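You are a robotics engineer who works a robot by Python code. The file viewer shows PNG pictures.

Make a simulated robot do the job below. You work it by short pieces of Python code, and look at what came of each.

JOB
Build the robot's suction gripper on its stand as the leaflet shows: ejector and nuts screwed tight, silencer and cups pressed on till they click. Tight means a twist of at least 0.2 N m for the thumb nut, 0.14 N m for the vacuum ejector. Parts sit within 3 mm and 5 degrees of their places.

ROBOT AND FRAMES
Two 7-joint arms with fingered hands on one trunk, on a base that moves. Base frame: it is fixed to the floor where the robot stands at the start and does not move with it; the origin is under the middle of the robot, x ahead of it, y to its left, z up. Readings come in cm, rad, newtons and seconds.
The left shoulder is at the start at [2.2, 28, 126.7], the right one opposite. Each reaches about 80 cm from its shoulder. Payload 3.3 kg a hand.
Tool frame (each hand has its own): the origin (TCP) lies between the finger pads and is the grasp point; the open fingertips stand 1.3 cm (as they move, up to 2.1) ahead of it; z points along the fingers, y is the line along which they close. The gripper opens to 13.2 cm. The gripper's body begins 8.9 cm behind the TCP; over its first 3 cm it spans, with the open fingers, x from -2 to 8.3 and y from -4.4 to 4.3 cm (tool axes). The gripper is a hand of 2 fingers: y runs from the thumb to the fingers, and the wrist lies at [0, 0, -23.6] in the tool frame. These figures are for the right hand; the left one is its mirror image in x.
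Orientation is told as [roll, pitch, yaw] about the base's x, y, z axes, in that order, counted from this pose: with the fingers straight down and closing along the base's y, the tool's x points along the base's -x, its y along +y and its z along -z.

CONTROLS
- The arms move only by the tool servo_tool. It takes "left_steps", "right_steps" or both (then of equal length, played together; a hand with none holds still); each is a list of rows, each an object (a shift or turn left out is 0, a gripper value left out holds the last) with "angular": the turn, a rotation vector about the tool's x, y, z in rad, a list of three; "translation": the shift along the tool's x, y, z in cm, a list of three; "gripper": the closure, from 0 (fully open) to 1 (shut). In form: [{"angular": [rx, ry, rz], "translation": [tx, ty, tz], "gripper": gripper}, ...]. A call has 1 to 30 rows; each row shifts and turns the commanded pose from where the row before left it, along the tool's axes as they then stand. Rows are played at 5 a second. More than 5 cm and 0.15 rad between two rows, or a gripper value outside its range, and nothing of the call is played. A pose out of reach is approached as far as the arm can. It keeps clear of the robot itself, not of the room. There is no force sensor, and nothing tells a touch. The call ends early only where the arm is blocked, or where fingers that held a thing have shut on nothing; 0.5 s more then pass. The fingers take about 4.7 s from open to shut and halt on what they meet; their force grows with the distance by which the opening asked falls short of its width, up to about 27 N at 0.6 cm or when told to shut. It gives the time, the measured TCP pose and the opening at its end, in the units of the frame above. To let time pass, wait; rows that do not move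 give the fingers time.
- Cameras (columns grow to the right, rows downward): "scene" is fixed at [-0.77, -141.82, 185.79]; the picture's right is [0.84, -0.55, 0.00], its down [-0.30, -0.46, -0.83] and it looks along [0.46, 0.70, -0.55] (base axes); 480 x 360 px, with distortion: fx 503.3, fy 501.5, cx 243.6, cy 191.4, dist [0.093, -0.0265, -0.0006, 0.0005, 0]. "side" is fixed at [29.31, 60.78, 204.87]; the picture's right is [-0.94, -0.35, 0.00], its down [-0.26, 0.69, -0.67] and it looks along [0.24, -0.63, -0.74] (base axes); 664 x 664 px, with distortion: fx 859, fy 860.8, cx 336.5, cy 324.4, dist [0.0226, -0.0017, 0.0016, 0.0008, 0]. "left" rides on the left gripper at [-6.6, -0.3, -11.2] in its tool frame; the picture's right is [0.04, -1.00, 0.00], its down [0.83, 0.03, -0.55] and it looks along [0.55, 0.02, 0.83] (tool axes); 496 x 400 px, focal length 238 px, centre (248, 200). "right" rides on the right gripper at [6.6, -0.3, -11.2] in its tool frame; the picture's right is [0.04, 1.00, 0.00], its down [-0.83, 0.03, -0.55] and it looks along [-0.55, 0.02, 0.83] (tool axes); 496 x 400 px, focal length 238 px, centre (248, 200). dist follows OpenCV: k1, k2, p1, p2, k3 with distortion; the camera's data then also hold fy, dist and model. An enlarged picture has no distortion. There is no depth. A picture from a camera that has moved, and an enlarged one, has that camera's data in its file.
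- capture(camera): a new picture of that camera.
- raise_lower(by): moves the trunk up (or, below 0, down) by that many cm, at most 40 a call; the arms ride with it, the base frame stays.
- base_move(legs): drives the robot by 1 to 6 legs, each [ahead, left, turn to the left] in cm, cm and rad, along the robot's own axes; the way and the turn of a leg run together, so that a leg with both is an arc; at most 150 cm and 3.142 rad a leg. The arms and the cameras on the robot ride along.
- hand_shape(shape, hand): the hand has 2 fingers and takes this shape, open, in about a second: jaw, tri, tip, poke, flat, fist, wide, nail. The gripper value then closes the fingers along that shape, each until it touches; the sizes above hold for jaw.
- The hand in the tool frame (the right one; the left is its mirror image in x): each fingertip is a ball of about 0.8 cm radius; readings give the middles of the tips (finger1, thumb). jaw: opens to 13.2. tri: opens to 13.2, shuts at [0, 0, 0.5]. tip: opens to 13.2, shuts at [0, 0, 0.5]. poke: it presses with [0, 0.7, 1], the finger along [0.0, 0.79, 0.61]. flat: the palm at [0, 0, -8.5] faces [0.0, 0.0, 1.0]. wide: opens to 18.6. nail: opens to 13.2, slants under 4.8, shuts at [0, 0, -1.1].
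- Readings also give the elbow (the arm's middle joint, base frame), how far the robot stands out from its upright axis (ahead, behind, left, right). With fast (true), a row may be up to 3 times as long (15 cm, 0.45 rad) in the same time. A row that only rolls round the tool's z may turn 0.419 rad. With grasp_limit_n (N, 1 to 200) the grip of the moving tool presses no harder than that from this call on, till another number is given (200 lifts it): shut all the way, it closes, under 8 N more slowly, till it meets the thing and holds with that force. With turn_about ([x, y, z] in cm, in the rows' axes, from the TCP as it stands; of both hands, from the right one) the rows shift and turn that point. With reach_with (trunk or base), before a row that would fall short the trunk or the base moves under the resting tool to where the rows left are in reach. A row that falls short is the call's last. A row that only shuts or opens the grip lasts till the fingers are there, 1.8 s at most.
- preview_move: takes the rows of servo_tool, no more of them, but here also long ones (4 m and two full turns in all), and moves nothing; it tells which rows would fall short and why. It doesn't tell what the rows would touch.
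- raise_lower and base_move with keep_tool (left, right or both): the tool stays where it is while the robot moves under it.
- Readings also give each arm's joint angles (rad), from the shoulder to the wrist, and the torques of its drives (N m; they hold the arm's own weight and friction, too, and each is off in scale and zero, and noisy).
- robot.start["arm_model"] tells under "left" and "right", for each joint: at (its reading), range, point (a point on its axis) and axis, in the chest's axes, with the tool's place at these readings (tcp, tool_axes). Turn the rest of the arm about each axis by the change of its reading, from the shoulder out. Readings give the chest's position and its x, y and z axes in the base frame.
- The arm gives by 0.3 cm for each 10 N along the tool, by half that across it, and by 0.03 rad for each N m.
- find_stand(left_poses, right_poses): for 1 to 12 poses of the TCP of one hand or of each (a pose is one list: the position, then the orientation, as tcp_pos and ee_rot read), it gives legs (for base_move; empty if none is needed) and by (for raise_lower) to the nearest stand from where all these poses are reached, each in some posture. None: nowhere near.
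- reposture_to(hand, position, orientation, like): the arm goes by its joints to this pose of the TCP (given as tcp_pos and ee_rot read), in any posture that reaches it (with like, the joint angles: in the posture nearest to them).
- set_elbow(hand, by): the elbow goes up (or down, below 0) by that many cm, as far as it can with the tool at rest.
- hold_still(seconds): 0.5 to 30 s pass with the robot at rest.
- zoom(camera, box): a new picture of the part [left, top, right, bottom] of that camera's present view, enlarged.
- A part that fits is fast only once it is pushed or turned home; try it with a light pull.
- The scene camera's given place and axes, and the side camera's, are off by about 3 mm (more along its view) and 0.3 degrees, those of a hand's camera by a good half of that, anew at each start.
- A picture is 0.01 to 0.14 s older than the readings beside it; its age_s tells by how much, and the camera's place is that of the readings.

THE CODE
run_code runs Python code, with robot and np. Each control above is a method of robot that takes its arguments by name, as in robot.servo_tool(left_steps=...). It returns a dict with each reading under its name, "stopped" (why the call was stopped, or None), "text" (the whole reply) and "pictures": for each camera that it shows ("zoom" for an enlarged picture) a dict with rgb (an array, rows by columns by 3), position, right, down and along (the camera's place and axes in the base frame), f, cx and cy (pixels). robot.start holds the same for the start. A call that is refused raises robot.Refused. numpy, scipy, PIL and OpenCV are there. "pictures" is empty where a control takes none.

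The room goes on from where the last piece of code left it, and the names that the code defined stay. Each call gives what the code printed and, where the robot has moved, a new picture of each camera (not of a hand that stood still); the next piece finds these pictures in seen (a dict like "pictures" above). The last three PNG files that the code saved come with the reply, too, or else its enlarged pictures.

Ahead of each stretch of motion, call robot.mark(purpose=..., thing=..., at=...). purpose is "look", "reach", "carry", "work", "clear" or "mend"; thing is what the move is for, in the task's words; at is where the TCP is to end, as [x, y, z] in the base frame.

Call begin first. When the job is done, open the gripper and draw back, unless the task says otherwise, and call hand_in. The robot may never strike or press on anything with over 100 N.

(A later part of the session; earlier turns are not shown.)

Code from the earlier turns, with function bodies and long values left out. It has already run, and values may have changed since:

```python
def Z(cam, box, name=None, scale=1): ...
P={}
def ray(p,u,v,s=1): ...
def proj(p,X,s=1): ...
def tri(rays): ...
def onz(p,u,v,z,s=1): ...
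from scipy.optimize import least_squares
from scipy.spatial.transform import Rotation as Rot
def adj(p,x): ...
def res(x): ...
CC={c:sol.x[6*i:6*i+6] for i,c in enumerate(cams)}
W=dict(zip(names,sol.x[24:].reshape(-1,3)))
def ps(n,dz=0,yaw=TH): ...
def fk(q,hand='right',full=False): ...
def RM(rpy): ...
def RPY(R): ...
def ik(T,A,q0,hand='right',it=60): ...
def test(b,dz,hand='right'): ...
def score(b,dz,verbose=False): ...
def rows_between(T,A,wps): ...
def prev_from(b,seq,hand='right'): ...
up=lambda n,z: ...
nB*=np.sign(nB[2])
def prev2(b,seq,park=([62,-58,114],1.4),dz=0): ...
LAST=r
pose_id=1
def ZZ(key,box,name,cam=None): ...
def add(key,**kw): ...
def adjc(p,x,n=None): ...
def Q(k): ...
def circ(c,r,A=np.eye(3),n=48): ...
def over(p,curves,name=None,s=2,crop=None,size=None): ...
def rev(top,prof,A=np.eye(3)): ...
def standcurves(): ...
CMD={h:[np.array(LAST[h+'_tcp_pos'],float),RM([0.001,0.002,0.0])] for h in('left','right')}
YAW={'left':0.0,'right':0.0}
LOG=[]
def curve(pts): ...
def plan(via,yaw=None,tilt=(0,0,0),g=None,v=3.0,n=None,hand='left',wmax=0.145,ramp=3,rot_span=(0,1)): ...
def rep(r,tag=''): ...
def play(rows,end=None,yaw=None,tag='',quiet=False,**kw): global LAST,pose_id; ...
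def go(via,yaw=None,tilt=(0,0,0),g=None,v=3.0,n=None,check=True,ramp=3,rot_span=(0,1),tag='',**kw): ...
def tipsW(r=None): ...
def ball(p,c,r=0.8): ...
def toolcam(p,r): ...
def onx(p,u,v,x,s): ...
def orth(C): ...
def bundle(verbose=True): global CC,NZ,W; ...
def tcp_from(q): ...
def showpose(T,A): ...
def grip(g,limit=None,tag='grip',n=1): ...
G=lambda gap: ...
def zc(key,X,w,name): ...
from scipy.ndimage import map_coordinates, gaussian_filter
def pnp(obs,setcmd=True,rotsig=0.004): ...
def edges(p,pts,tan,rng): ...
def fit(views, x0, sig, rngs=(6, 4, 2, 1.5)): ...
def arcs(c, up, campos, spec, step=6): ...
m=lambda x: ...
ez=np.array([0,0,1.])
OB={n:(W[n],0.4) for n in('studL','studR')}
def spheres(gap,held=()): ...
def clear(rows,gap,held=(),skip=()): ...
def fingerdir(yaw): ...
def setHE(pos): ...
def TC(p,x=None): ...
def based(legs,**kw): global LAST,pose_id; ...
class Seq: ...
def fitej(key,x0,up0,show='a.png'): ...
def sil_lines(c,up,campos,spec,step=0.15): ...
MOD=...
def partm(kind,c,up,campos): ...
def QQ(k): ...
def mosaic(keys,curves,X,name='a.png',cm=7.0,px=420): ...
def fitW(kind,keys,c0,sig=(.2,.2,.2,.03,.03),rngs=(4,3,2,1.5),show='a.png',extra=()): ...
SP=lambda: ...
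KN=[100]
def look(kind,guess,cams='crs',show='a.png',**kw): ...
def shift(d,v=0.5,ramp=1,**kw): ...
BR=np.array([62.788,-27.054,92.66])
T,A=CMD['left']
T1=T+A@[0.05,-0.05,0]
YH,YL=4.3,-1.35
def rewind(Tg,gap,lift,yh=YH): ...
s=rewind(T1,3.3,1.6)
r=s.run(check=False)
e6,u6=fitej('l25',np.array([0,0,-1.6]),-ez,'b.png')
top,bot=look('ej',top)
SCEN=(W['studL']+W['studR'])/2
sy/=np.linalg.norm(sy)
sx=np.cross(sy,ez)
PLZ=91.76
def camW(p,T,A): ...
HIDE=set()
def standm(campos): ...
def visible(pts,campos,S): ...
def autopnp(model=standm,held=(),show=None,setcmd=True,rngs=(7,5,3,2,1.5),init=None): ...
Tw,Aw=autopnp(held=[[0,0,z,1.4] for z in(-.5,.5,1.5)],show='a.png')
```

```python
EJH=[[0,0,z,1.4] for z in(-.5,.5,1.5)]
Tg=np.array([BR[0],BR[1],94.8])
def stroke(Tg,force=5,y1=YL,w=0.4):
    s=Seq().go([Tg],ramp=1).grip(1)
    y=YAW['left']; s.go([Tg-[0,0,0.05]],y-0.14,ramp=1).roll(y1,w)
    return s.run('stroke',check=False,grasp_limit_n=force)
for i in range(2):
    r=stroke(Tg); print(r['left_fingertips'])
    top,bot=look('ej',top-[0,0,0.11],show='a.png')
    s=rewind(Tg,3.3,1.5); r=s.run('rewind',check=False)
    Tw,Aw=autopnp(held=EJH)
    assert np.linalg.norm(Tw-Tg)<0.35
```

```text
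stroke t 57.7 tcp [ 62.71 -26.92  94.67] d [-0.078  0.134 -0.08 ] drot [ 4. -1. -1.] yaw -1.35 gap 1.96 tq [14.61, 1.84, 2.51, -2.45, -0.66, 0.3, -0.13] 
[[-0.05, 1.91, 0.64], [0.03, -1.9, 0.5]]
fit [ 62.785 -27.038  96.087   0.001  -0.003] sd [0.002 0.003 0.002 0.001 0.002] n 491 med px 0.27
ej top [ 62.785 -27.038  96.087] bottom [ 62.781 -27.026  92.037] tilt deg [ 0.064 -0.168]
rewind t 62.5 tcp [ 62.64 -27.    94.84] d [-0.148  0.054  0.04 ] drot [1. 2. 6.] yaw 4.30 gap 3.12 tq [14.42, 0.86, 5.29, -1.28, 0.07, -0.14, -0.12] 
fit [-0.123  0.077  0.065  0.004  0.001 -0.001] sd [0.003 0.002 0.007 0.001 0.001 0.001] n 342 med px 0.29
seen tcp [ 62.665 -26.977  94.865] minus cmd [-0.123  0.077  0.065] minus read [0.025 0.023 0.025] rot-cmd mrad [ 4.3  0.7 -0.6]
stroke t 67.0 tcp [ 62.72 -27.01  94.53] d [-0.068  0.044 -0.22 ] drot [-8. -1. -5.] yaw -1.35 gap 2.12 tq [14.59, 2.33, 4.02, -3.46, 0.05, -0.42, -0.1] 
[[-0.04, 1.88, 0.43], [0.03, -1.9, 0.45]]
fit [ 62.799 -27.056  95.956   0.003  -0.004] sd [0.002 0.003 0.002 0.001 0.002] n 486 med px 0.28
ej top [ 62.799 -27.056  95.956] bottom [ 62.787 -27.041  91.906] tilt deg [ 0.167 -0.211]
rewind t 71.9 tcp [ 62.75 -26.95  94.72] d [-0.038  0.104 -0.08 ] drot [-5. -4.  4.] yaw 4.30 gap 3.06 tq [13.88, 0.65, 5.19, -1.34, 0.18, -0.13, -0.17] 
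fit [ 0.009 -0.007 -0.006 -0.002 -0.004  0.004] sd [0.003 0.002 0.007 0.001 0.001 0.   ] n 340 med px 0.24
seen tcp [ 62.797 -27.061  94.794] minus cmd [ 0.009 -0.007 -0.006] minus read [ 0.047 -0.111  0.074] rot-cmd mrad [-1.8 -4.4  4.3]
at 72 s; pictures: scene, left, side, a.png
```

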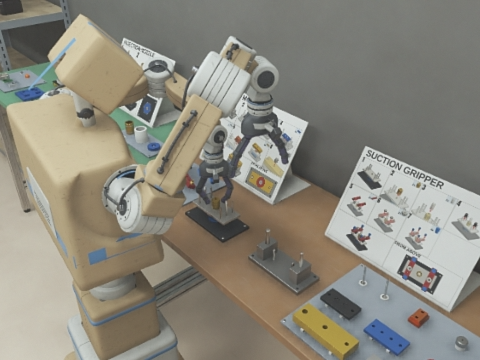

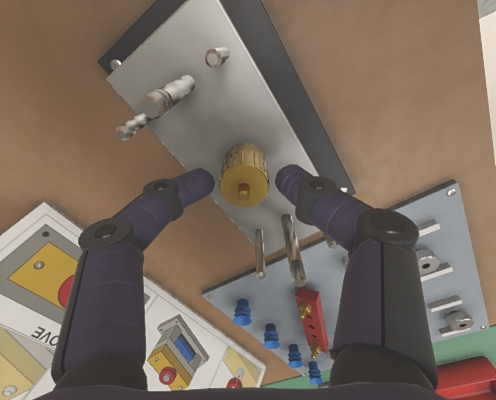

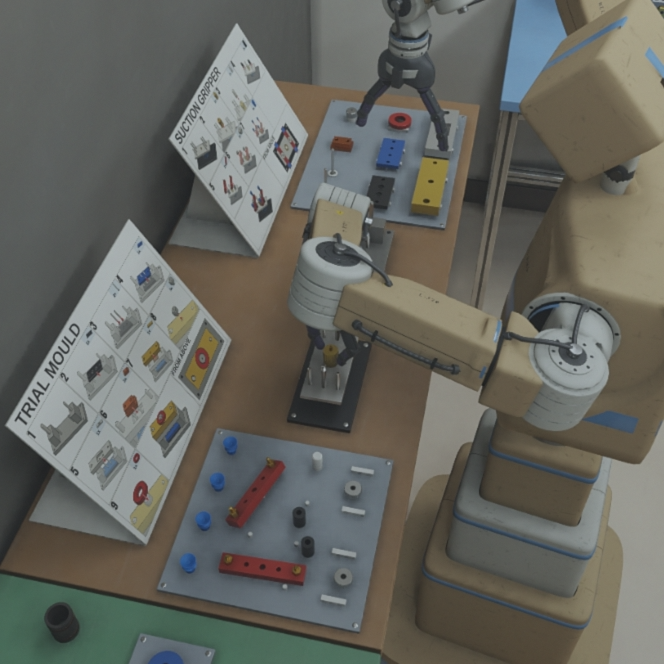

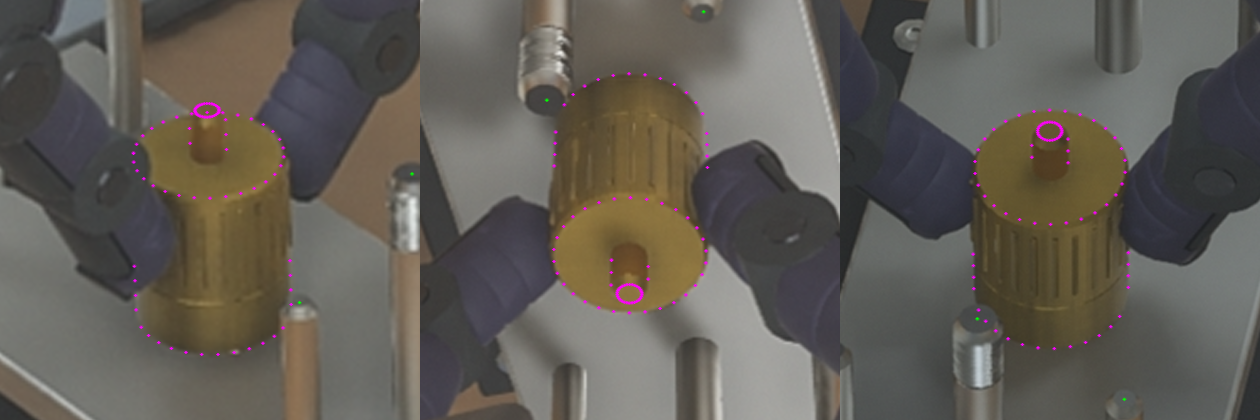

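```python
Tg=np.array([BR[0],BR[1],94.72])
r=stroke(Tg); print(r['left_fingertips'])
top,bot=look('ej',top-[0,0,0.11],show='a.png')
ZZ('l26',[170,110,320,231],'b.png');
```

```text
stroke t 76.2 tcp [ 62.82 -27.04  94.5 ] d [ 0.032  0.014 -0.17 ] drot [-3.  9. -6.] yaw -1.35 gap 1.99 tq [14.53, 1.61, 3.4, -3.19, 0.11, -0.19, -0.15] 
[[0.08, 1.84, 0.5], [0.04, -1.9, 0.52]]
fit [ 62.792 -27.054  95.923   0.002  -0.007] sd [0.002 0.003 0.003 0.001 0.002] n 484 med px 0.30
ej top [ 62.792 -27.054  95.923] bottom [ 62.785 -27.025  91.873] tilt deg [ 0.088 -0.407]
at 76 s; pictures: scene, left, side, a.png, b.png
```

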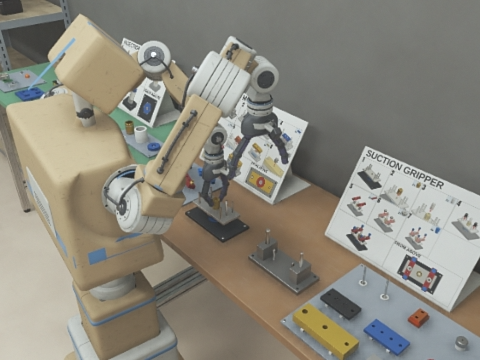

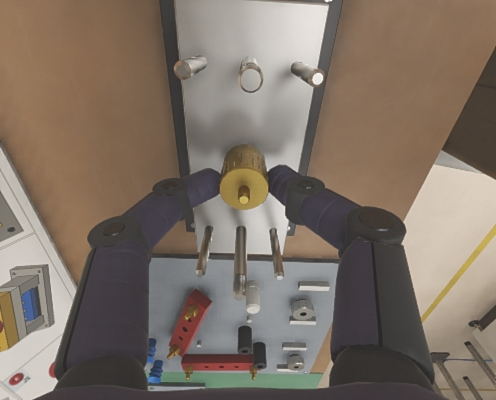

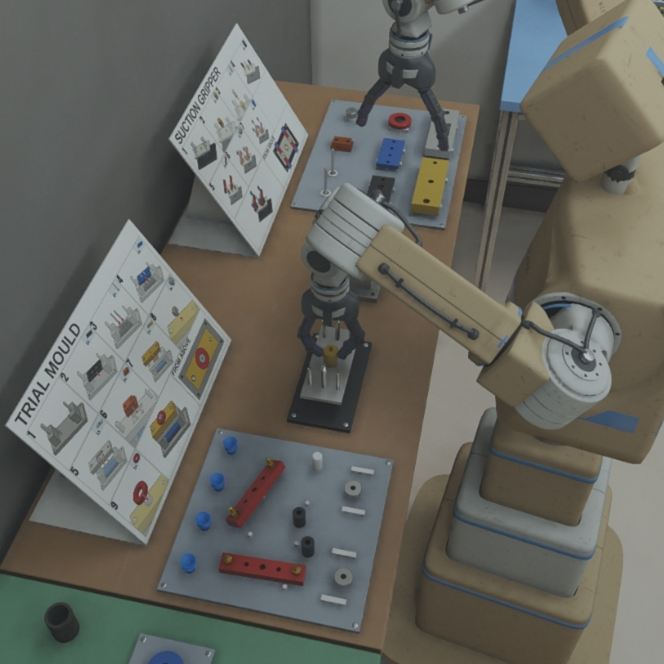

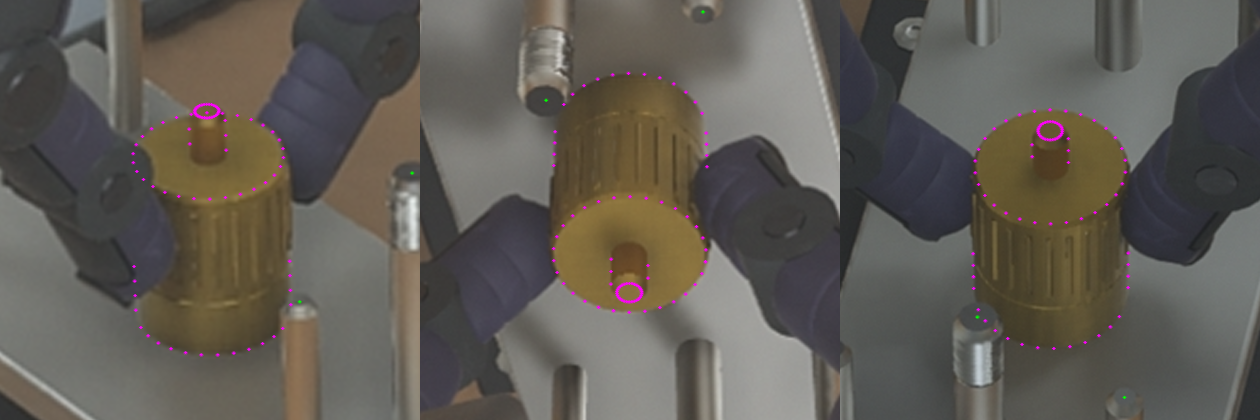

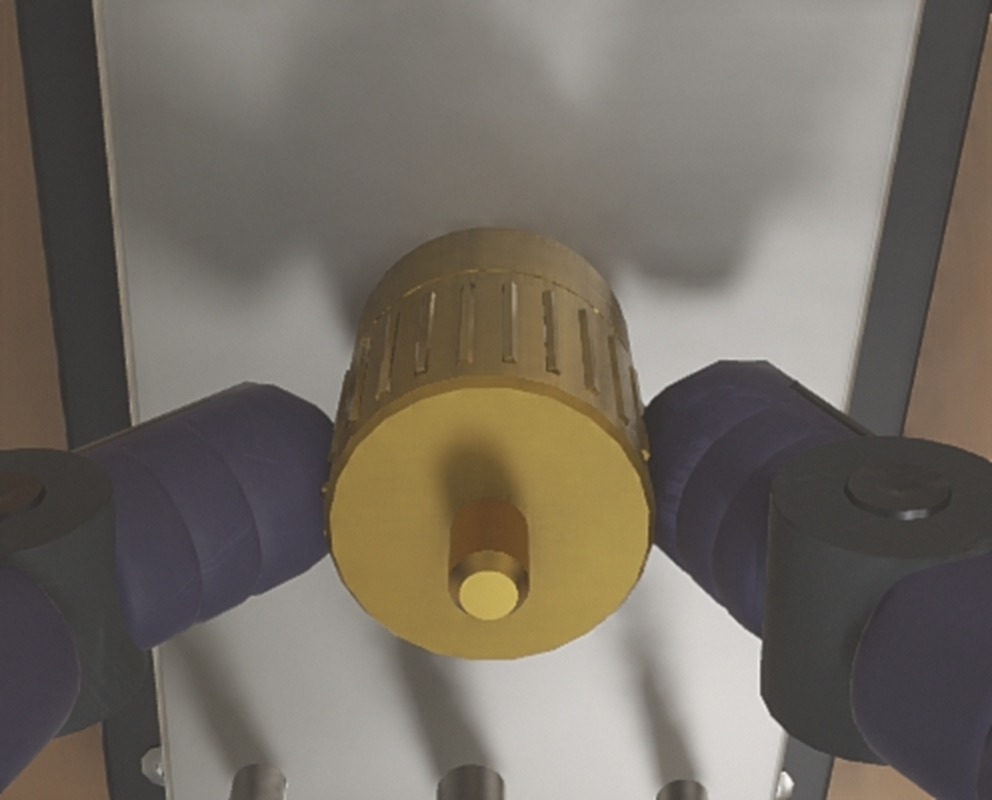

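```python
t_,b_=fitW('ej',['s2','c1','r4b'],W['ejtip'],show=None)
def unwrap(q,top,r,z0,z1,a0,a1,ref=None):
    a=np.radians(np.arange(a0,a1,0.25)); zs=np.linspace(z0,z1,12)
    X=top+r*(np.cos(a)[None,:,None]*np.array([1.,0,0])+np.sin(a)[None,:,None]*np.array([0,1.,0]))+zs[:,None,None]*ez
    uv=proj(q,X.reshape(-1,3)); v=map_coordinates(q['rgb'].astype(float).sum(2),[uv[:,1]-.5,uv[:,0]-.5],order=1).reshape(12,-1)
    return a,v
def phase(q,top,r,z0,z1,half=30,N=24):
    d=q['position']-top; c=np.degrees(np.arctan2(d[1],d[0])); a,v=unwrap(q,top,r,z0,z1,c-half,c+half); p=v.mean(0)
    g=np.abs(np.gradient(gaussian_filter(p,1))); w=np.hanning(len(a)); g=g-(g*w).sum()/w.sum()
    F=(g*w*np.exp(1j*N*a)).sum(); return np.degrees(np.angle(F))/N,np.abs(F)/w.sum()
def twistinfo(top,r,z0,z1,held,name=None):
    import io,contextlib
    with contextlib.redirect_stdout(io.StringIO()): T,A=autopnp(held=held,setcmd=False)
    p=Z('left',[195,130,295,211],name,1.5); q=camW(p,T,A)
    print('   knurl phase %.1f deg (amp %.2f)'%phase(q,top,r,z0,z1),'hand yaw %.1f'%np.degrees(RPY(A)[2]),'lag mrad %.0f'%(1000*Rot.from_matrix(A@CMD['left'][1].T).as_rotvec()[2]),'part in tool',A.T@(top-T),'tips',LAST['left_fingertips'])
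Tg=np.array([BR[0],BR[1],94.4])
s=rewind(Tg,3.3,0,-0.6); clear(s.rows[1:],3.3); r=s.run('rewind',check=False); twistinfo(top,1.33,-2.6,-1.5,EJH)
Tw,Aw=autopnp(held=EJH)
r=Seq().go([Tg],ramp=1).grip(1).run('grip',check=False,grasp_limit_n=16); twistinfo(top,1.33,-2.6,-1.5,EJH,'a.png')
for i in range(3):
    r=Seq().go([Tg],YAW['left']-0.1,ramp=1).run('twist',check=False); twistinfo(top,1.33,-2.6,-1.5,EJH,'b.png')
    if r['left_joint torques'][6]<-0.45: break
```

```text
fit [49.931  0.939 91.1   -0.001  0.001] sd [0.002 0.003 0.003 0.001 0.001] n 510 med px 0.26
ej top [49.931  0.939 91.1  ] bottom [49.935  0.936 87.05 ] tilt deg [-0.069  0.038]
4 rows; clearance [('pinLf', (1.33, 3)), ('pinRn', (1.66, 3)), ('studR', (2.25, 3)), ('studL', (2.33, 3))]
rewind t 78.2 tcp [ 62.88 -26.95  94.14] d [ 0.092  0.104 -0.26 ] drot [-7.  2. -4.] yaw -0.60 gap 3.19 tq [13.64, 1.66, 4.37, -2.43, 0.0, -0.15, -0.1] 
   knurl phase 5.2 deg (amp 0.99) hand yaw -35.3 lag mrad -15 part in tool [ 0.091 -0.045 -1.55 ] tips [[-0.01, 2.49, 0.5], [0.06, -2.53, 0.56]]
fit [ 0.1   -0.027 -0.026 -0.007  0.003 -0.015] sd [0.003 0.002 0.007 0.001 0.001 0.001] n 347 med px 0.31
seen tcp [ 62.888 -27.081  94.374] minus cmd [ 0.1   -0.027 -0.026] minus read [ 0.008 -0.131  0.234] rot-cmd mrad [ -7.2   2.6 -15.1]
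grip t 79.5 tcp [ 62.6  -27.01  94.21] d [-0.188  0.044 -0.19 ] drot [ 2. -1. 13.] yaw -0.60 gap 2.03 tq [14.83, 1.17, 4.49, -3.45, -0.1, -0.23, -0.19] 
   knurl phase 5.0 deg (amp 0.87) hand yaw -33.5 lag mrad 15 part in tool [-0.069 -0.009 -1.609] tips [[-0.08, 1.83, 0.55], [0.01, -1.76, 0.54]]
twist t 80.1 tcp [ 62.58 -26.99  94.21] d [-0.208  0.064 -0.19 ] drot [ 0.  4. 13.] yaw -0.70 gap 2.03 tq [15.01, 1.02, 4.17, -2.78, -0.02, 0.04, -0.24] 
   knurl phase 3.2 deg (amp 0.80) hand yaw -38.4 lag mrad 29 part in tool [-0.088 -0.001 -1.614] tips [[-0.08, 1.83, 0.55], [0.01, -1.76, 0.54]]
twist t 80.6 tcp [ 62.59 -26.99  94.21] d [-0.198  0.064 -0.19 ] drot [ 5.  5. 13.] yaw -0.80 gap 2.03 tq [15.28, 1.13, 4.49, -3.24, 0.34, -0.16, -0.31] 
   knurl phase -2.3 deg (amp 1.47) hand yaw -44.1 lag mrad 30 part in tool [-0.076  0.011 -1.619] tips [[-0.08, 1.83, 0.55], [0.01, -1.76, 0.54]]
twist t 81.0 tcp [ 62.6  -26.94  94.19] d [-0.188  0.114 -0.21 ] drot [ 7.  1. 23.] yaw -0.90 gap 2.0 tq [15.79, 1.68, 4.73, -3.83, 0.55, -0.65, -0.26] 
   knurl phase -5.3 deg (amp 2.40) hand yaw -49.3 lag mrad 40 part in tool [-0.116 -0.002 -1.623] tips [[-0.08, 1.83, 0.55], [0.01, -1.76, 0.54]]
at 81 s; pictures: scene, left, side, a.png, b.png
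```

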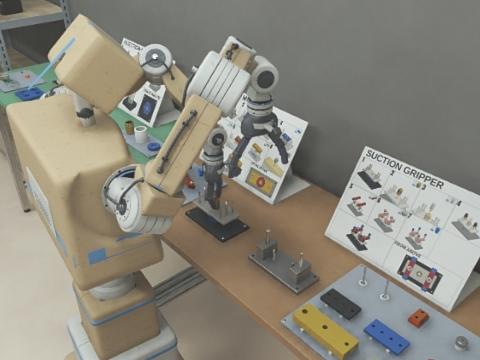

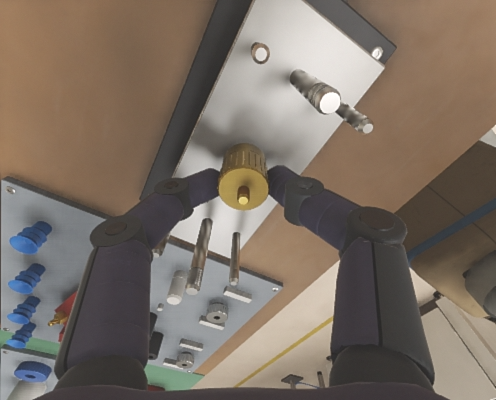

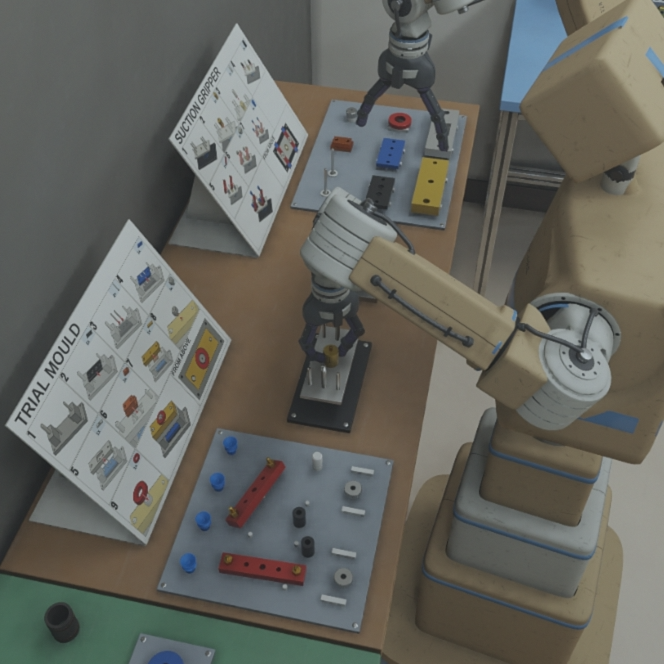

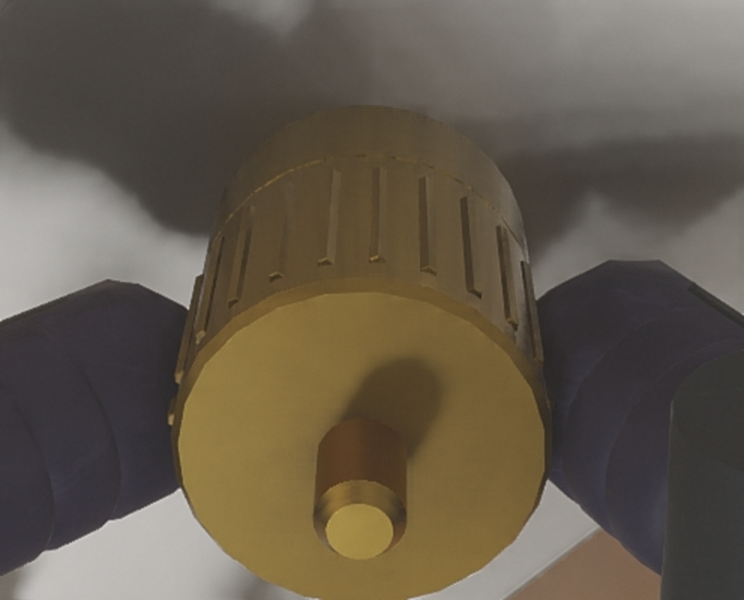

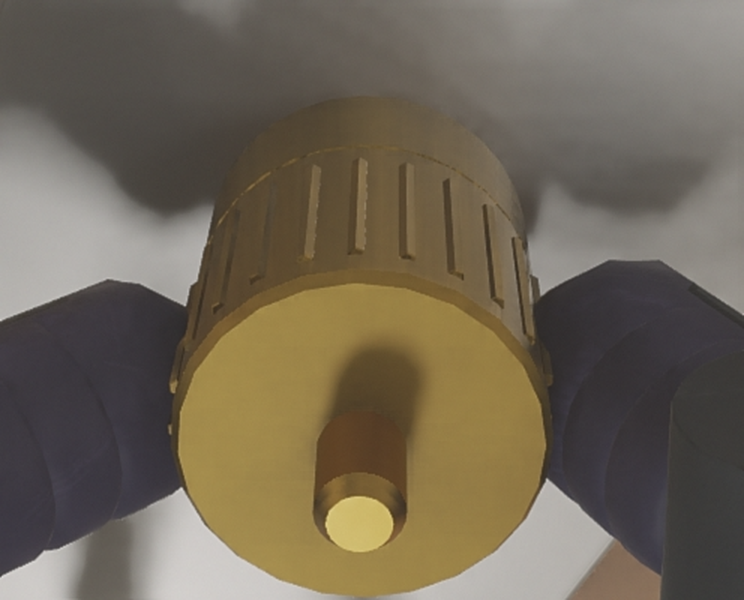

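```python
Tg2=Tg+[0.08,-0.04,0]
for i in range(4):
    r=Seq().go([Tg2],YAW['left']-0.12,ramp=1).run('twist',check=False); twistinfo(top,1.33,-2.6,-1.5,EJH,'abc'[max(0,i-1)]+'.png')
    if r['left_joint torques'][6]<-0.45: break
print([ (round(l[3]['left_joint torques'][6],2)) for l in LOG])
```

```text
twist t 81.8 tcp [ 62.67 -26.81  94.28] d [-0.198  0.284 -0.12 ] drot [ 5.  2. 18.] yaw -1.02 gap 1.99 tq [15.86, 1.73, 5.5, -4.22, 1.02, -0.95, -0.3] 
   knurl phase 6.0 deg (amp 2.35) hand yaw -57.5 lag mrad 17 part in tool [-0.176 -0.027 -1.636] tips [[-0.08, 1.83, 0.55], [0.01, -1.76, 0.54]]
twist t 82.3 tcp [ 62.69 -26.78  94.28] d [-0.178  0.314 -0.12 ] drot [10.  7. 19.] yaw -1.14 gap 1.99 tq [15.96, 0.94, 5.48, -5.11, 1.46, -0.97, -0.37] 
   knurl phase 2.1 deg (amp 2.42) hand yaw -63.4 lag mrad 34 part in tool [-0.216 -0.031 -1.637] tips [[-0.04, 1.74, 0.45], [0.01, -1.76, 0.54]]
twist t 82.9 tcp [ 62.6  -26.81  94.25] d [-0.268  0.284 -0.15 ] drot [ 6. -0. 17.] yaw -1.26 gap 1.99 tq [15.76, 1.09, 4.98, -4.83, 1.08, -0.89, -0.33] 
   knurl phase -2.4 deg (amp 2.73) hand yaw -71.2 lag mrad 17 part in tool [-0.165 -0.029 -1.621] tips [[0.04, 1.79, 0.49], [0.01, -1.76, 0.54]]
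twist t 83.5 tcp [ 62.79 -26.98  94.17] d [-0.078  0.114 -0.23 ] drot [10.  3. 22.] yaw -1.38 gap 1.98 tq [16.01, 1.62, 4.52, -4.66, 0.58, -0.54, -0.35] 
   knurl phase -2.2 deg (amp 2.61) hand yaw -77.4 lag mrad 29 part in tool [-0.036 -0.022 -1.596] tips [[-0.02, 1.76, 0.49], [0.02, -1.94, 0.49]]
[-0.18, -0.08, -0.12, -0.16, -0.11, -0.11, -0.13, -0.12, -0.09, -0.12, -0.1, -0.17, -0.18, -0.16, -0.1, -0.1, -0.12, -0.14, -0.07, -0.13, -0.12, -0.1, -0.17, -0.15, -0.1, -0.19, -0.24, -0.31, -0.26, -0.3, -0.37, -0.33, -0.35]
at 83 s; pictures: scene, left, side, a.png, b.png, c.png
```

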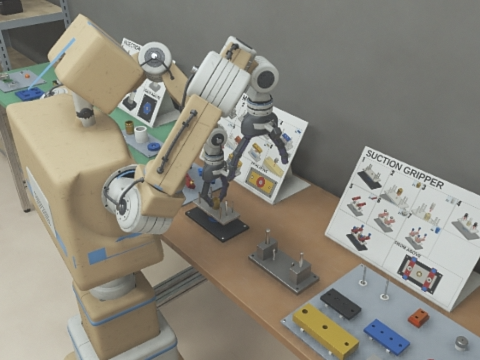

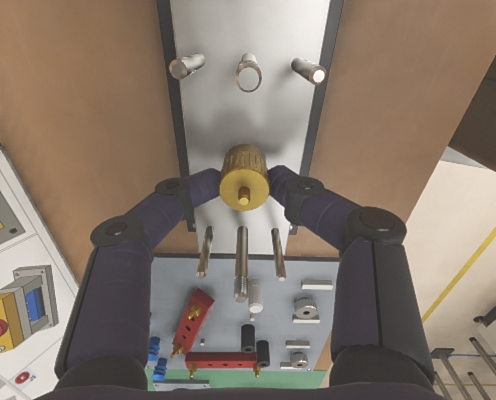

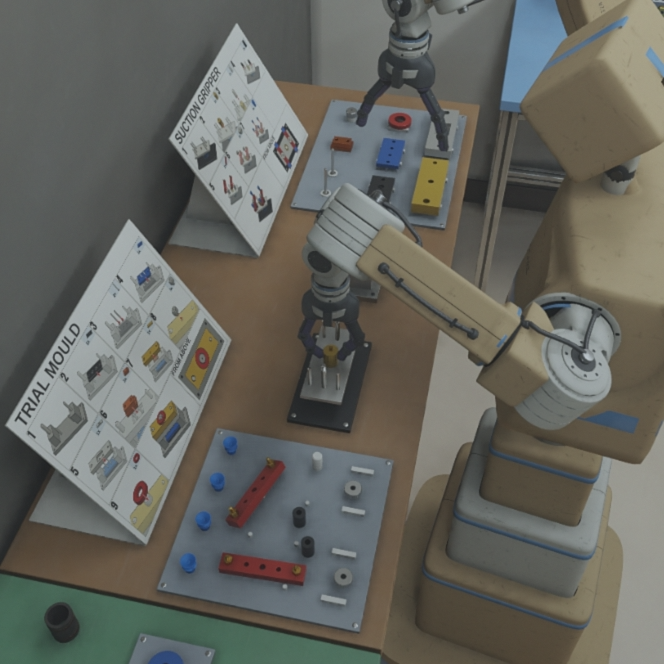

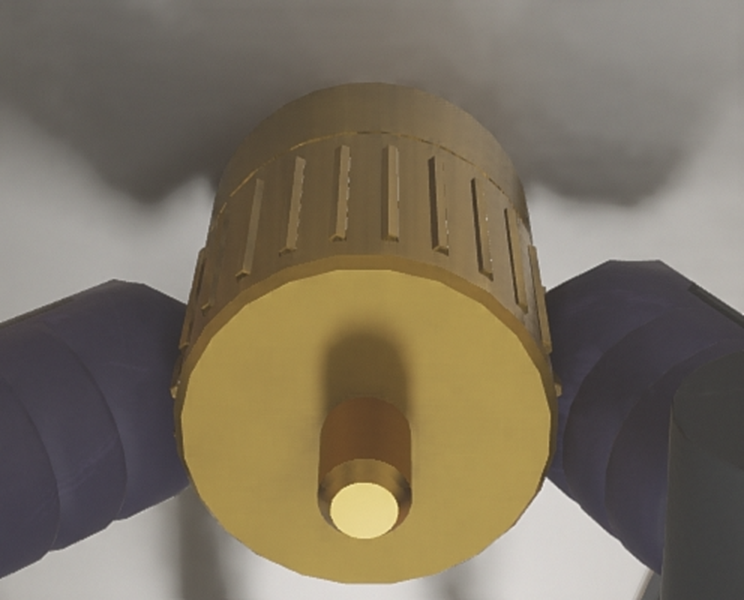

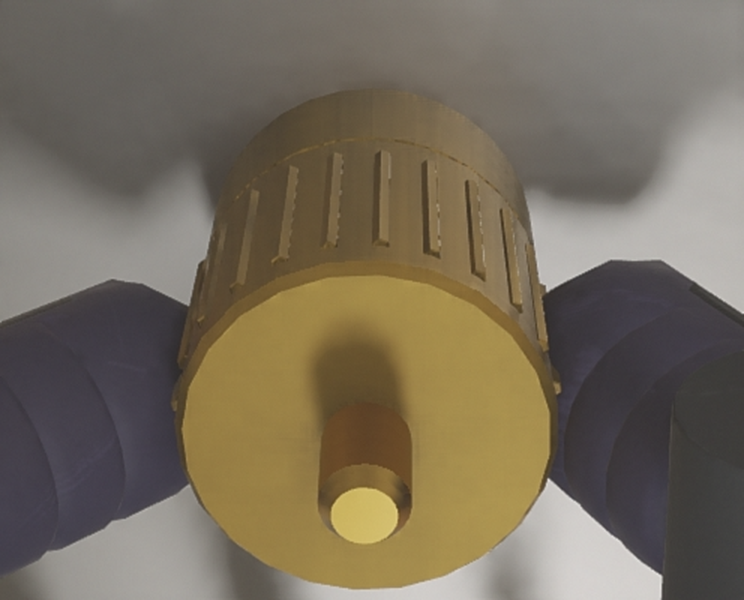

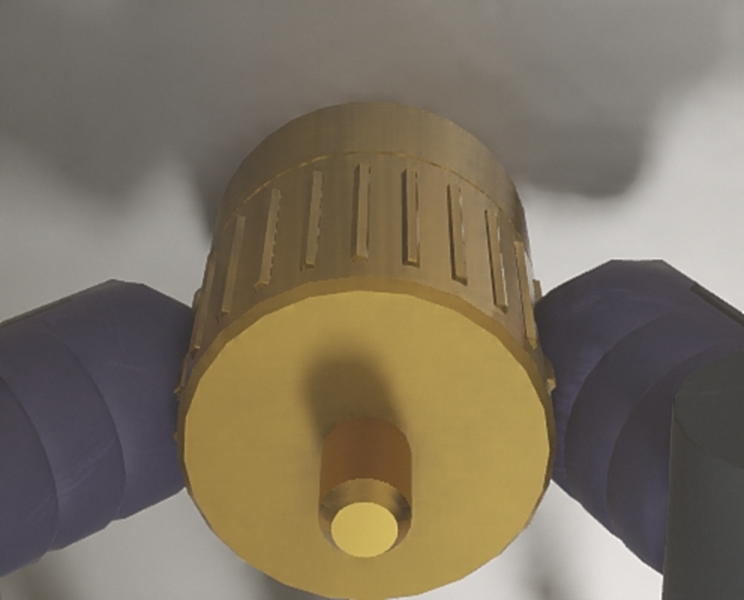

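```python
W['ej']=np.array([BR[0],BR[1],95.91]); OB['ejbody']=(W['ej']-[0,0,0.9],1.35); OB['ejnip']=(W['ej'],0.3)
ONTRAY={'nutA','nutB','spA','spB','sil','cup1','cup2','cup3','cup4','barA','barB'}
MOD['nut']=([(0.42,0,[(-180,174)]),(1.29,0,[(-180,174)])],[],1.6)
MOD['sp']=([(0.45,0,[(-180,174)]),(1.0,-0.05,[(90,270)]),(1.0,-3.0,[(-70,70)])],[(1.0,-2.9,-0.1)],3.0)
MOD['sil']=([(0.65,0,[(-180,174)]),(0.8,-3.3,[(-70,70)])],[(0.8,-3.2,-0.25)],3.3)
MOD['cup']=([(1.14,0,[(90,270)]),(1.14,-0.03,[(-80,80)]),(0.72,-2.55,[(-70,70)])],[(0.72,-2.5,-2.1)],2.55)
def traym(campos):
    Pn=[];Tn=[]
    for n in ONTRAY:
        if n[:3]=='bar':
            up=ez if n=='barA' else nB
            L_=[arcs(W[h],up,campos,[(r,0,[(-180,170)])],20) for h,r in zip(('Ac','Af','An') if n=='barA' else ('Bc','Bm','Bp'),(0.47,0.375,0.375))]
        else: L_=[tuple(a[::2] for a in partm(n[:3] if n[:2]!='sp' else 'sp',W[n],ez,campos))]
        for a,t in L_: Pn.append(a);Tn.append(t)
    for n in('peg1','peg2','peg3'):
        a,t=arcs(W[n],ez,campos,[(0.31,0,[(100,260)])],15); Pn.append(a);Tn.append(t)
    for n in('tsNL','tsNR','tsFR'):
        a,t=arcs(W[n],ez,campos,[(0.39,-0.05,[(-180,170)])],20); Pn.append(a);Tn.append(t)
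    return np.vstack(Pn),np.vstack(Tn)
for n,kind,keys in(('sil','sil',['s1','c1','r1','r5','l4','l9']),('spA','sp',['s1','c1','r5','l6','l17']),('nutA','nut',['s1','c1','r5','l5','l17']),('cup2','cup',['s3','c2','l6','l4'])):
    print(n,W[n]); fitW(kind,keys,W[n],show={'sil':'b.png','cup2':'c.png'}.get(n))
robot.mark(purpose="clear",thing="vacuum ejector",at=[float(BR[0]),float(BR[1]),100.0])
r=Seq().grip(G(3.3)).run(check=False)
p=W['sil']; robot.mark(purpose="reach",thing="silencer",at=[float(p[0]),float(p[1]),89.6])
T=CMD['left'][0]
s=Seq().go([T+[0,0,7.5],[p[0]+1,p[1]-4,102],[p[0],p[1],98],[p[0],p[1],93]],1.1,g=G(3.0),v=2.5,rot_span=(0.1,1))
if clear(s.rows,3.3)>0.15:
    r=s.run(); Tw,Aw=autopnp(traym,show='a.png'); print(Aw.T@(p-Tw))
```

```text
sil [58.503 -9.542 90.381]
fit [58.499 -9.508 90.441 -0.    -0.005] sd [0.003 0.003 0.004 0.002 0.002] n 693 med px 0.33
sil top [58.499 -9.508 90.441] bottom [58.501 -9.491 87.141] tilt deg [-0.025 -0.301]
spA [57.493  0.663 90.025]
fit [57.484  0.67  90.033 -0.006  0.006] sd [0.002 0.002 0.002 0.001 0.002] n 765 med px 0.28
sp top [57.484  0.67  90.033] bottom [57.501  0.652 87.033] tilt deg [-0.325  0.335]
nutA [51.542 -7.005 88.634]
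fit [51.535 -6.99  88.645 -0.004  0.007] sd [0.002 0.002 0.003 0.004 0.003] n 598 med px 0.33
nut top [51.535 -6.99  88.645] bottom [51.541 -7.002 87.045] tilt deg [-0.213  0.426]
cup2 [71.742 -0.517 89.619]
fit [71.742 -0.516 89.619  0.009 -0.005] sd [0.003 0.003 0.004 0.002 0.002] n 351 med px 0.25
cup top [71.742 -0.516 89.619] bottom [71.718 -0.502 87.069] tilt deg [ 0.531 -0.314]
 t 84.4 tcp [ 62.78 -27.06  94.42] d [-0.088  0.034  0.02 ] drot [10.  2. 16.] yaw -1.38 gap 3.25 tq [13.38, 2.14, 3.4, -2.74, 0.04, -0.08, -0.11] 
20 rows; clearance [('ejbody', (0.21, 0)), ('ejnip', (1.26, 0)), ('sil', (1.89, 19)), ('studL', (2.65, 5))]
 t 89.4 tcp [58.21 -9.66 93.04] d [-0.293 -0.118  0.04 ] drot [ 5.  3. 14.] yaw 1.10 gap 3.0 tq [13.09, -1.49, 4.78, -1.44, -0.03, -0.05, -0.09] 
fit [-0.21   0.074  0.211 -0.006  0.002  0.014] sd [0.01  0.014 0.013 0.002 0.001 0.001] n 167 med px 0.20
seen tcp [58.293 -9.468 93.211] minus cmd [-0.21   0.074  0.211] minus read [0.083 0.192 0.171] rot-cmd mrad [-5.9  1.7 14.4]
[-0.044 -0.218  2.829]
at 89 s; pictures: scene, left, side, c.png, a.png
```

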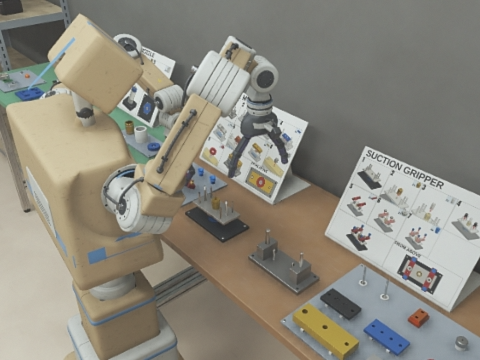

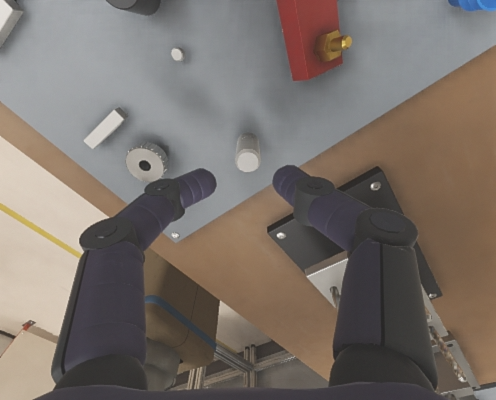

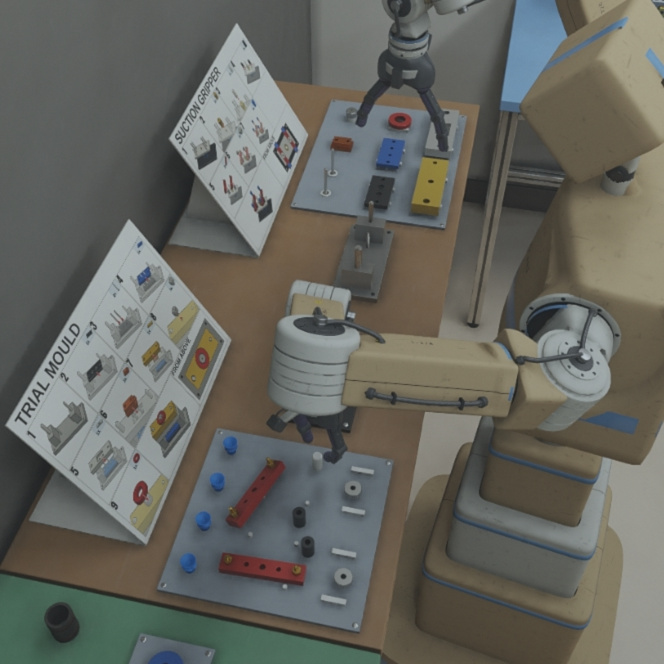

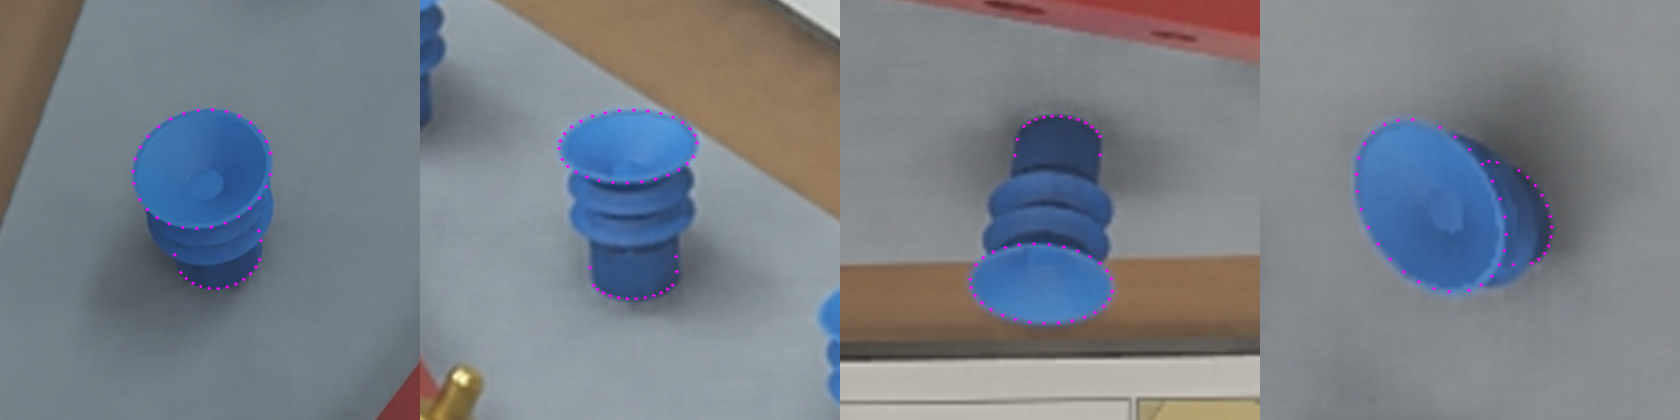

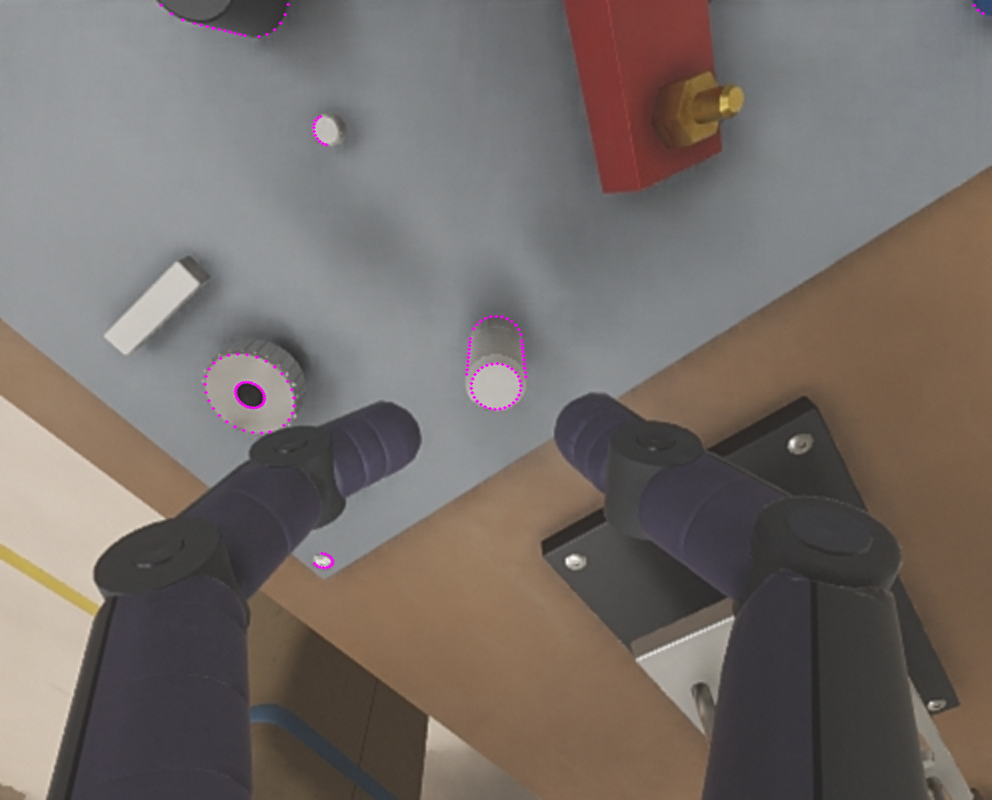

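```python
W['sil']=np.array([58.5,-9.505,90.44]); OB['sil']=(W['sil'],0.8)
MOD['sil']=(MOD['sil'][0],MOD['sil'][1],3.4)
import io,contextlib
def quiet(f,*a,**k):
    with contextlib.redirect_stdout(io.StringIO()): return f(*a,**k)
def inhand(kind,x0,up0=(0,0),show='a.png',zsig=0.05,rngs=(8,6,4,2,1.5)):
    KN[0]+=1; k='l'+str(KN[0]); ZZ(k,[170,110,320,231],None); q=TC(P[k]); inhand.key=k
    U=lambda x:np.array([x[3],x[4],-np.sqrt(1-x[3]**2-x[4]**2)])
    m=lambda x:partm(kind,x[:3],U(x),q['position'])
    x=quiet(fit,[(q,m)],np.r_[x0,up0],[.3,.3,zsig,.08,.08],rngs)
    if show: over(q,[m(x)[0][::2]],show,1.3)
    bot=x[:3]-U(x)*MOD[kind][2]; print('in hand: top',x[:3],'tilt deg',np.degrees(x[3:]),'bottom',bot); return x[:3],bot
def pick(name,kind,dz,gap,force=5,lift=1.6,tol=0.07):
    p=W[name]; Tg=p+[0,0,dz]
    quiet(autopnp,traym); go([Tg],g=G(gap),v=1.2,ramp=2,tag='down')
    T,A=quiet(autopnp,traym); e=A.T@(p-T); print('part in tool',e)
    assert np.hypot(*e[:2])<0.4
    s=Seq()
    if abs(e[0])>tol or abs(e[1])>0.1 or abs(e[2]-dz)>0.15: s.go([Tg],ramp=1); e=np.array([0,0,dz])
    r=s.grip(1).run('grip',check=False,grasp_limit_n=force); print(r['left_fingertips'])
    ONTRAY.discard(name); OB.pop(name,None)
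    t0,_=inhand(kind,e,show='a.png')
    if lift:
        r=shift([0,0,lift],v=0.8,tag='lift'); return inhand(kind,t0,show='b.png')
ht,hb=pick('sil','sil',-0.85,2.5)
```

```text
down t 90.9 tcp [58.32 -9.5  89.41] d [-0.18   0.005 -0.18 ] drot [ 9.  4. -7.] yaw 1.10 gap 2.5 tq [12.7, -1.11, 4.45, -1.11, 0.09, -0.14, -0.15] 
part in tool [-0.009 -0.04  -0.884]
grip t 92.0 tcp [58.33 -9.5  89.4 ] d [-0.125 -0.01  -0.156] drot [ 4. -1. -1.] yaw 1.10 gap 1.45 tq [12.67, -0.64, 4.65, -0.85, -0.01, -0.08, -0.13] 
[[-0.01, 1.46, 0.5], [0.02, -1.39, 0.41]]
in hand: top [-0.001  0.092 -1.008] tilt deg [-0.249  1.16 ] bottom [0.014 0.023 2.391]
lift t 92.9 tcp [58.3  -9.35 90.81] d [-0.155  0.14  -0.346] drot [ 4. -1. -1.] yaw 1.10 gap 1.44 tq [13.28, -0.48, 4.99, -0.61, -0.06, -0.02, -0.09] 
in hand: top [-0.001  0.11  -1.006] tilt deg [-0.194  1.641] bottom [0.01  0.012 2.392]
at 93 s; pictures: scene, left, side, a.png, b.png
```

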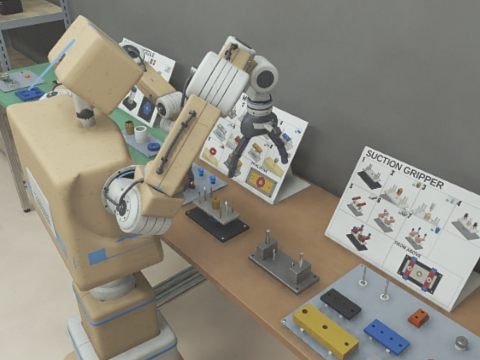

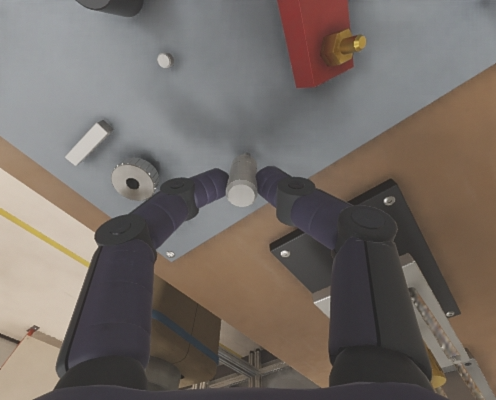

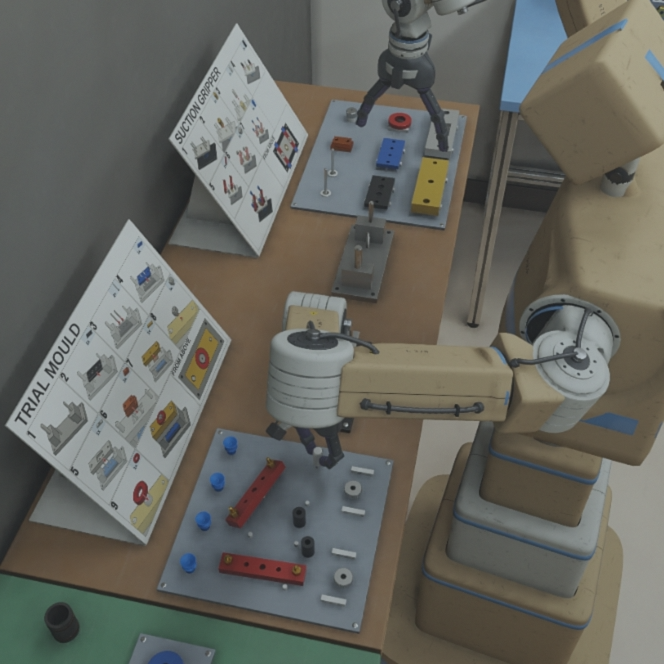

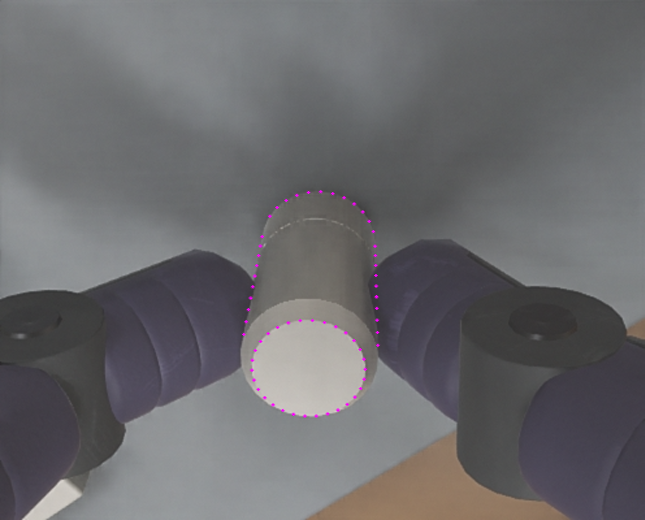

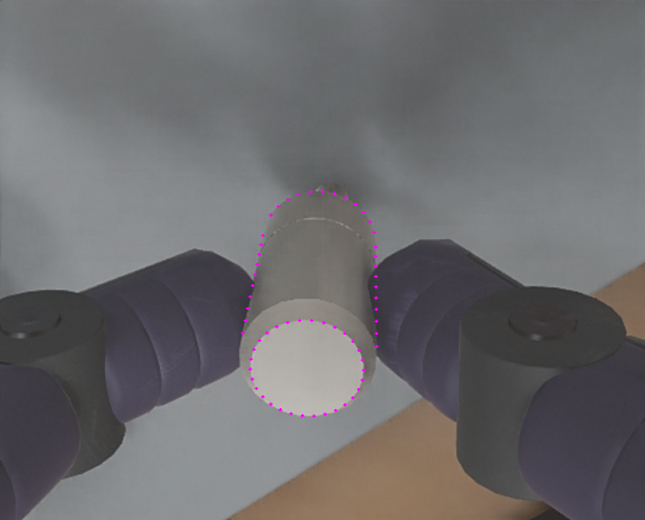

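```python
def upright(ht,hb,yaw):
    u=RM([0,0,yaw])@(ht-hb); u/=np.linalg.norm(u); t=np.cross(u,ez); return t,Rot.from_rotvec(t).as_matrix()@RM([0,0,yaw])
def carry(thing,kind,ht,hb,target,yaw,hover=0.9,zc_=99.2,v=2.2,rad=1.0,skip=(),up=None):
    tilt,A=upright(ht,hb,yaw); Te=target+[0,0,hover]-A@hb; T=CMD['left'][0]; zt=max(zc_+hb[2],Te[2]+1.5)
    robot.mark(purpose="carry",thing=thing,at=[float(a) for a in Te-[0,0,hover]])
    via=(up or [[T[0],T[1],T[2]+3],[T[0],T[1],zt+0.3]])+[[Te[0],Te[1],zt+1.0],Te]
    s=Seq().go(via,yaw,tilt,v=v,rot_span=(0.1,0.9))
    assert clear(s.rows,LAST['left_finger_gap'],[[0,0,hb[2]-rad*0.7,rad*1.15]],skip)>0.25
    return s.run('carry')
NIP=W['ej'].copy()
r=carry("silencer",'sil',ht,hb,NIP,1.1)
Tw,Aw=autopnp(held=[[0,0,z,1.0] for z in(-.5,.5,1.5)]+[[0,0,z,1.4] for z in(5,6,7)]); ht,hb=inhand('sil',ht,show=None); print('by hand',Tw+Aw@hb)
top,bot=look('sil',Tw+Aw@ht); print(fitW('ej',look.keys,NIP,show=None))
```

```text
15 rows; clearance [('ejnip', (0.45, 14)), ('ejbody', (1.35, 14)), ('studL', (1.82, 11)), ('pinLn', (3.55, 11))]
carry t 96.7 tcp [ 62.9  -27.27  98.85] d [ 0.039 -0.181 -0.351] drot [ 4. -7.  3.] yaw 1.10 gap 1.44 tq [13.74, 1.48, 4.66, -2.34, 0.05, -0.14, -0.13] 
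fit [ 0.003 -0.191 -0.164  0.003 -0.005  0.004] sd [0.009 0.007 0.014 0.001 0.002 0.001] n 299 med px 0.29
seen tcp [ 62.863 -27.28   99.037] minus cmd [ 0.003 -0.191 -0.164] minus read [-0.037 -0.01   0.187] rot-cmd mrad [ 3.4 -5.2  4.4]
in hand: top [ 0.003  0.109 -1.003] tilt deg [-0.081  1.678] bottom [0.008 0.009 2.396]
by hand [ 62.807 -27.237  96.642]
fit [ 62.78  -27.246 100.038  -0.001   0.006] sd [0.002 0.003 0.003 0.001 0.002] n 347 med px 0.24
sil top [ 62.78  -27.246 100.038] bottom [ 62.782 -27.265  96.638] tilt deg [-0.035  0.33 ]
fit [ 62.78  -27.052  95.911  -0.001  -0.004] sd [0.003 0.004 0.003 0.001 0.002] n 434 med px 0.32
ej top [ 62.78  -27.052  95.911] bottom [ 62.783 -27.035  91.861] tilt deg [-0.031 -0.236]
(array([ 62.78 , -27.052,  95.911]), array([ 62.783, -27.035,  91.861]))
at 97 s; pictures: scene, left, side, a.png
```

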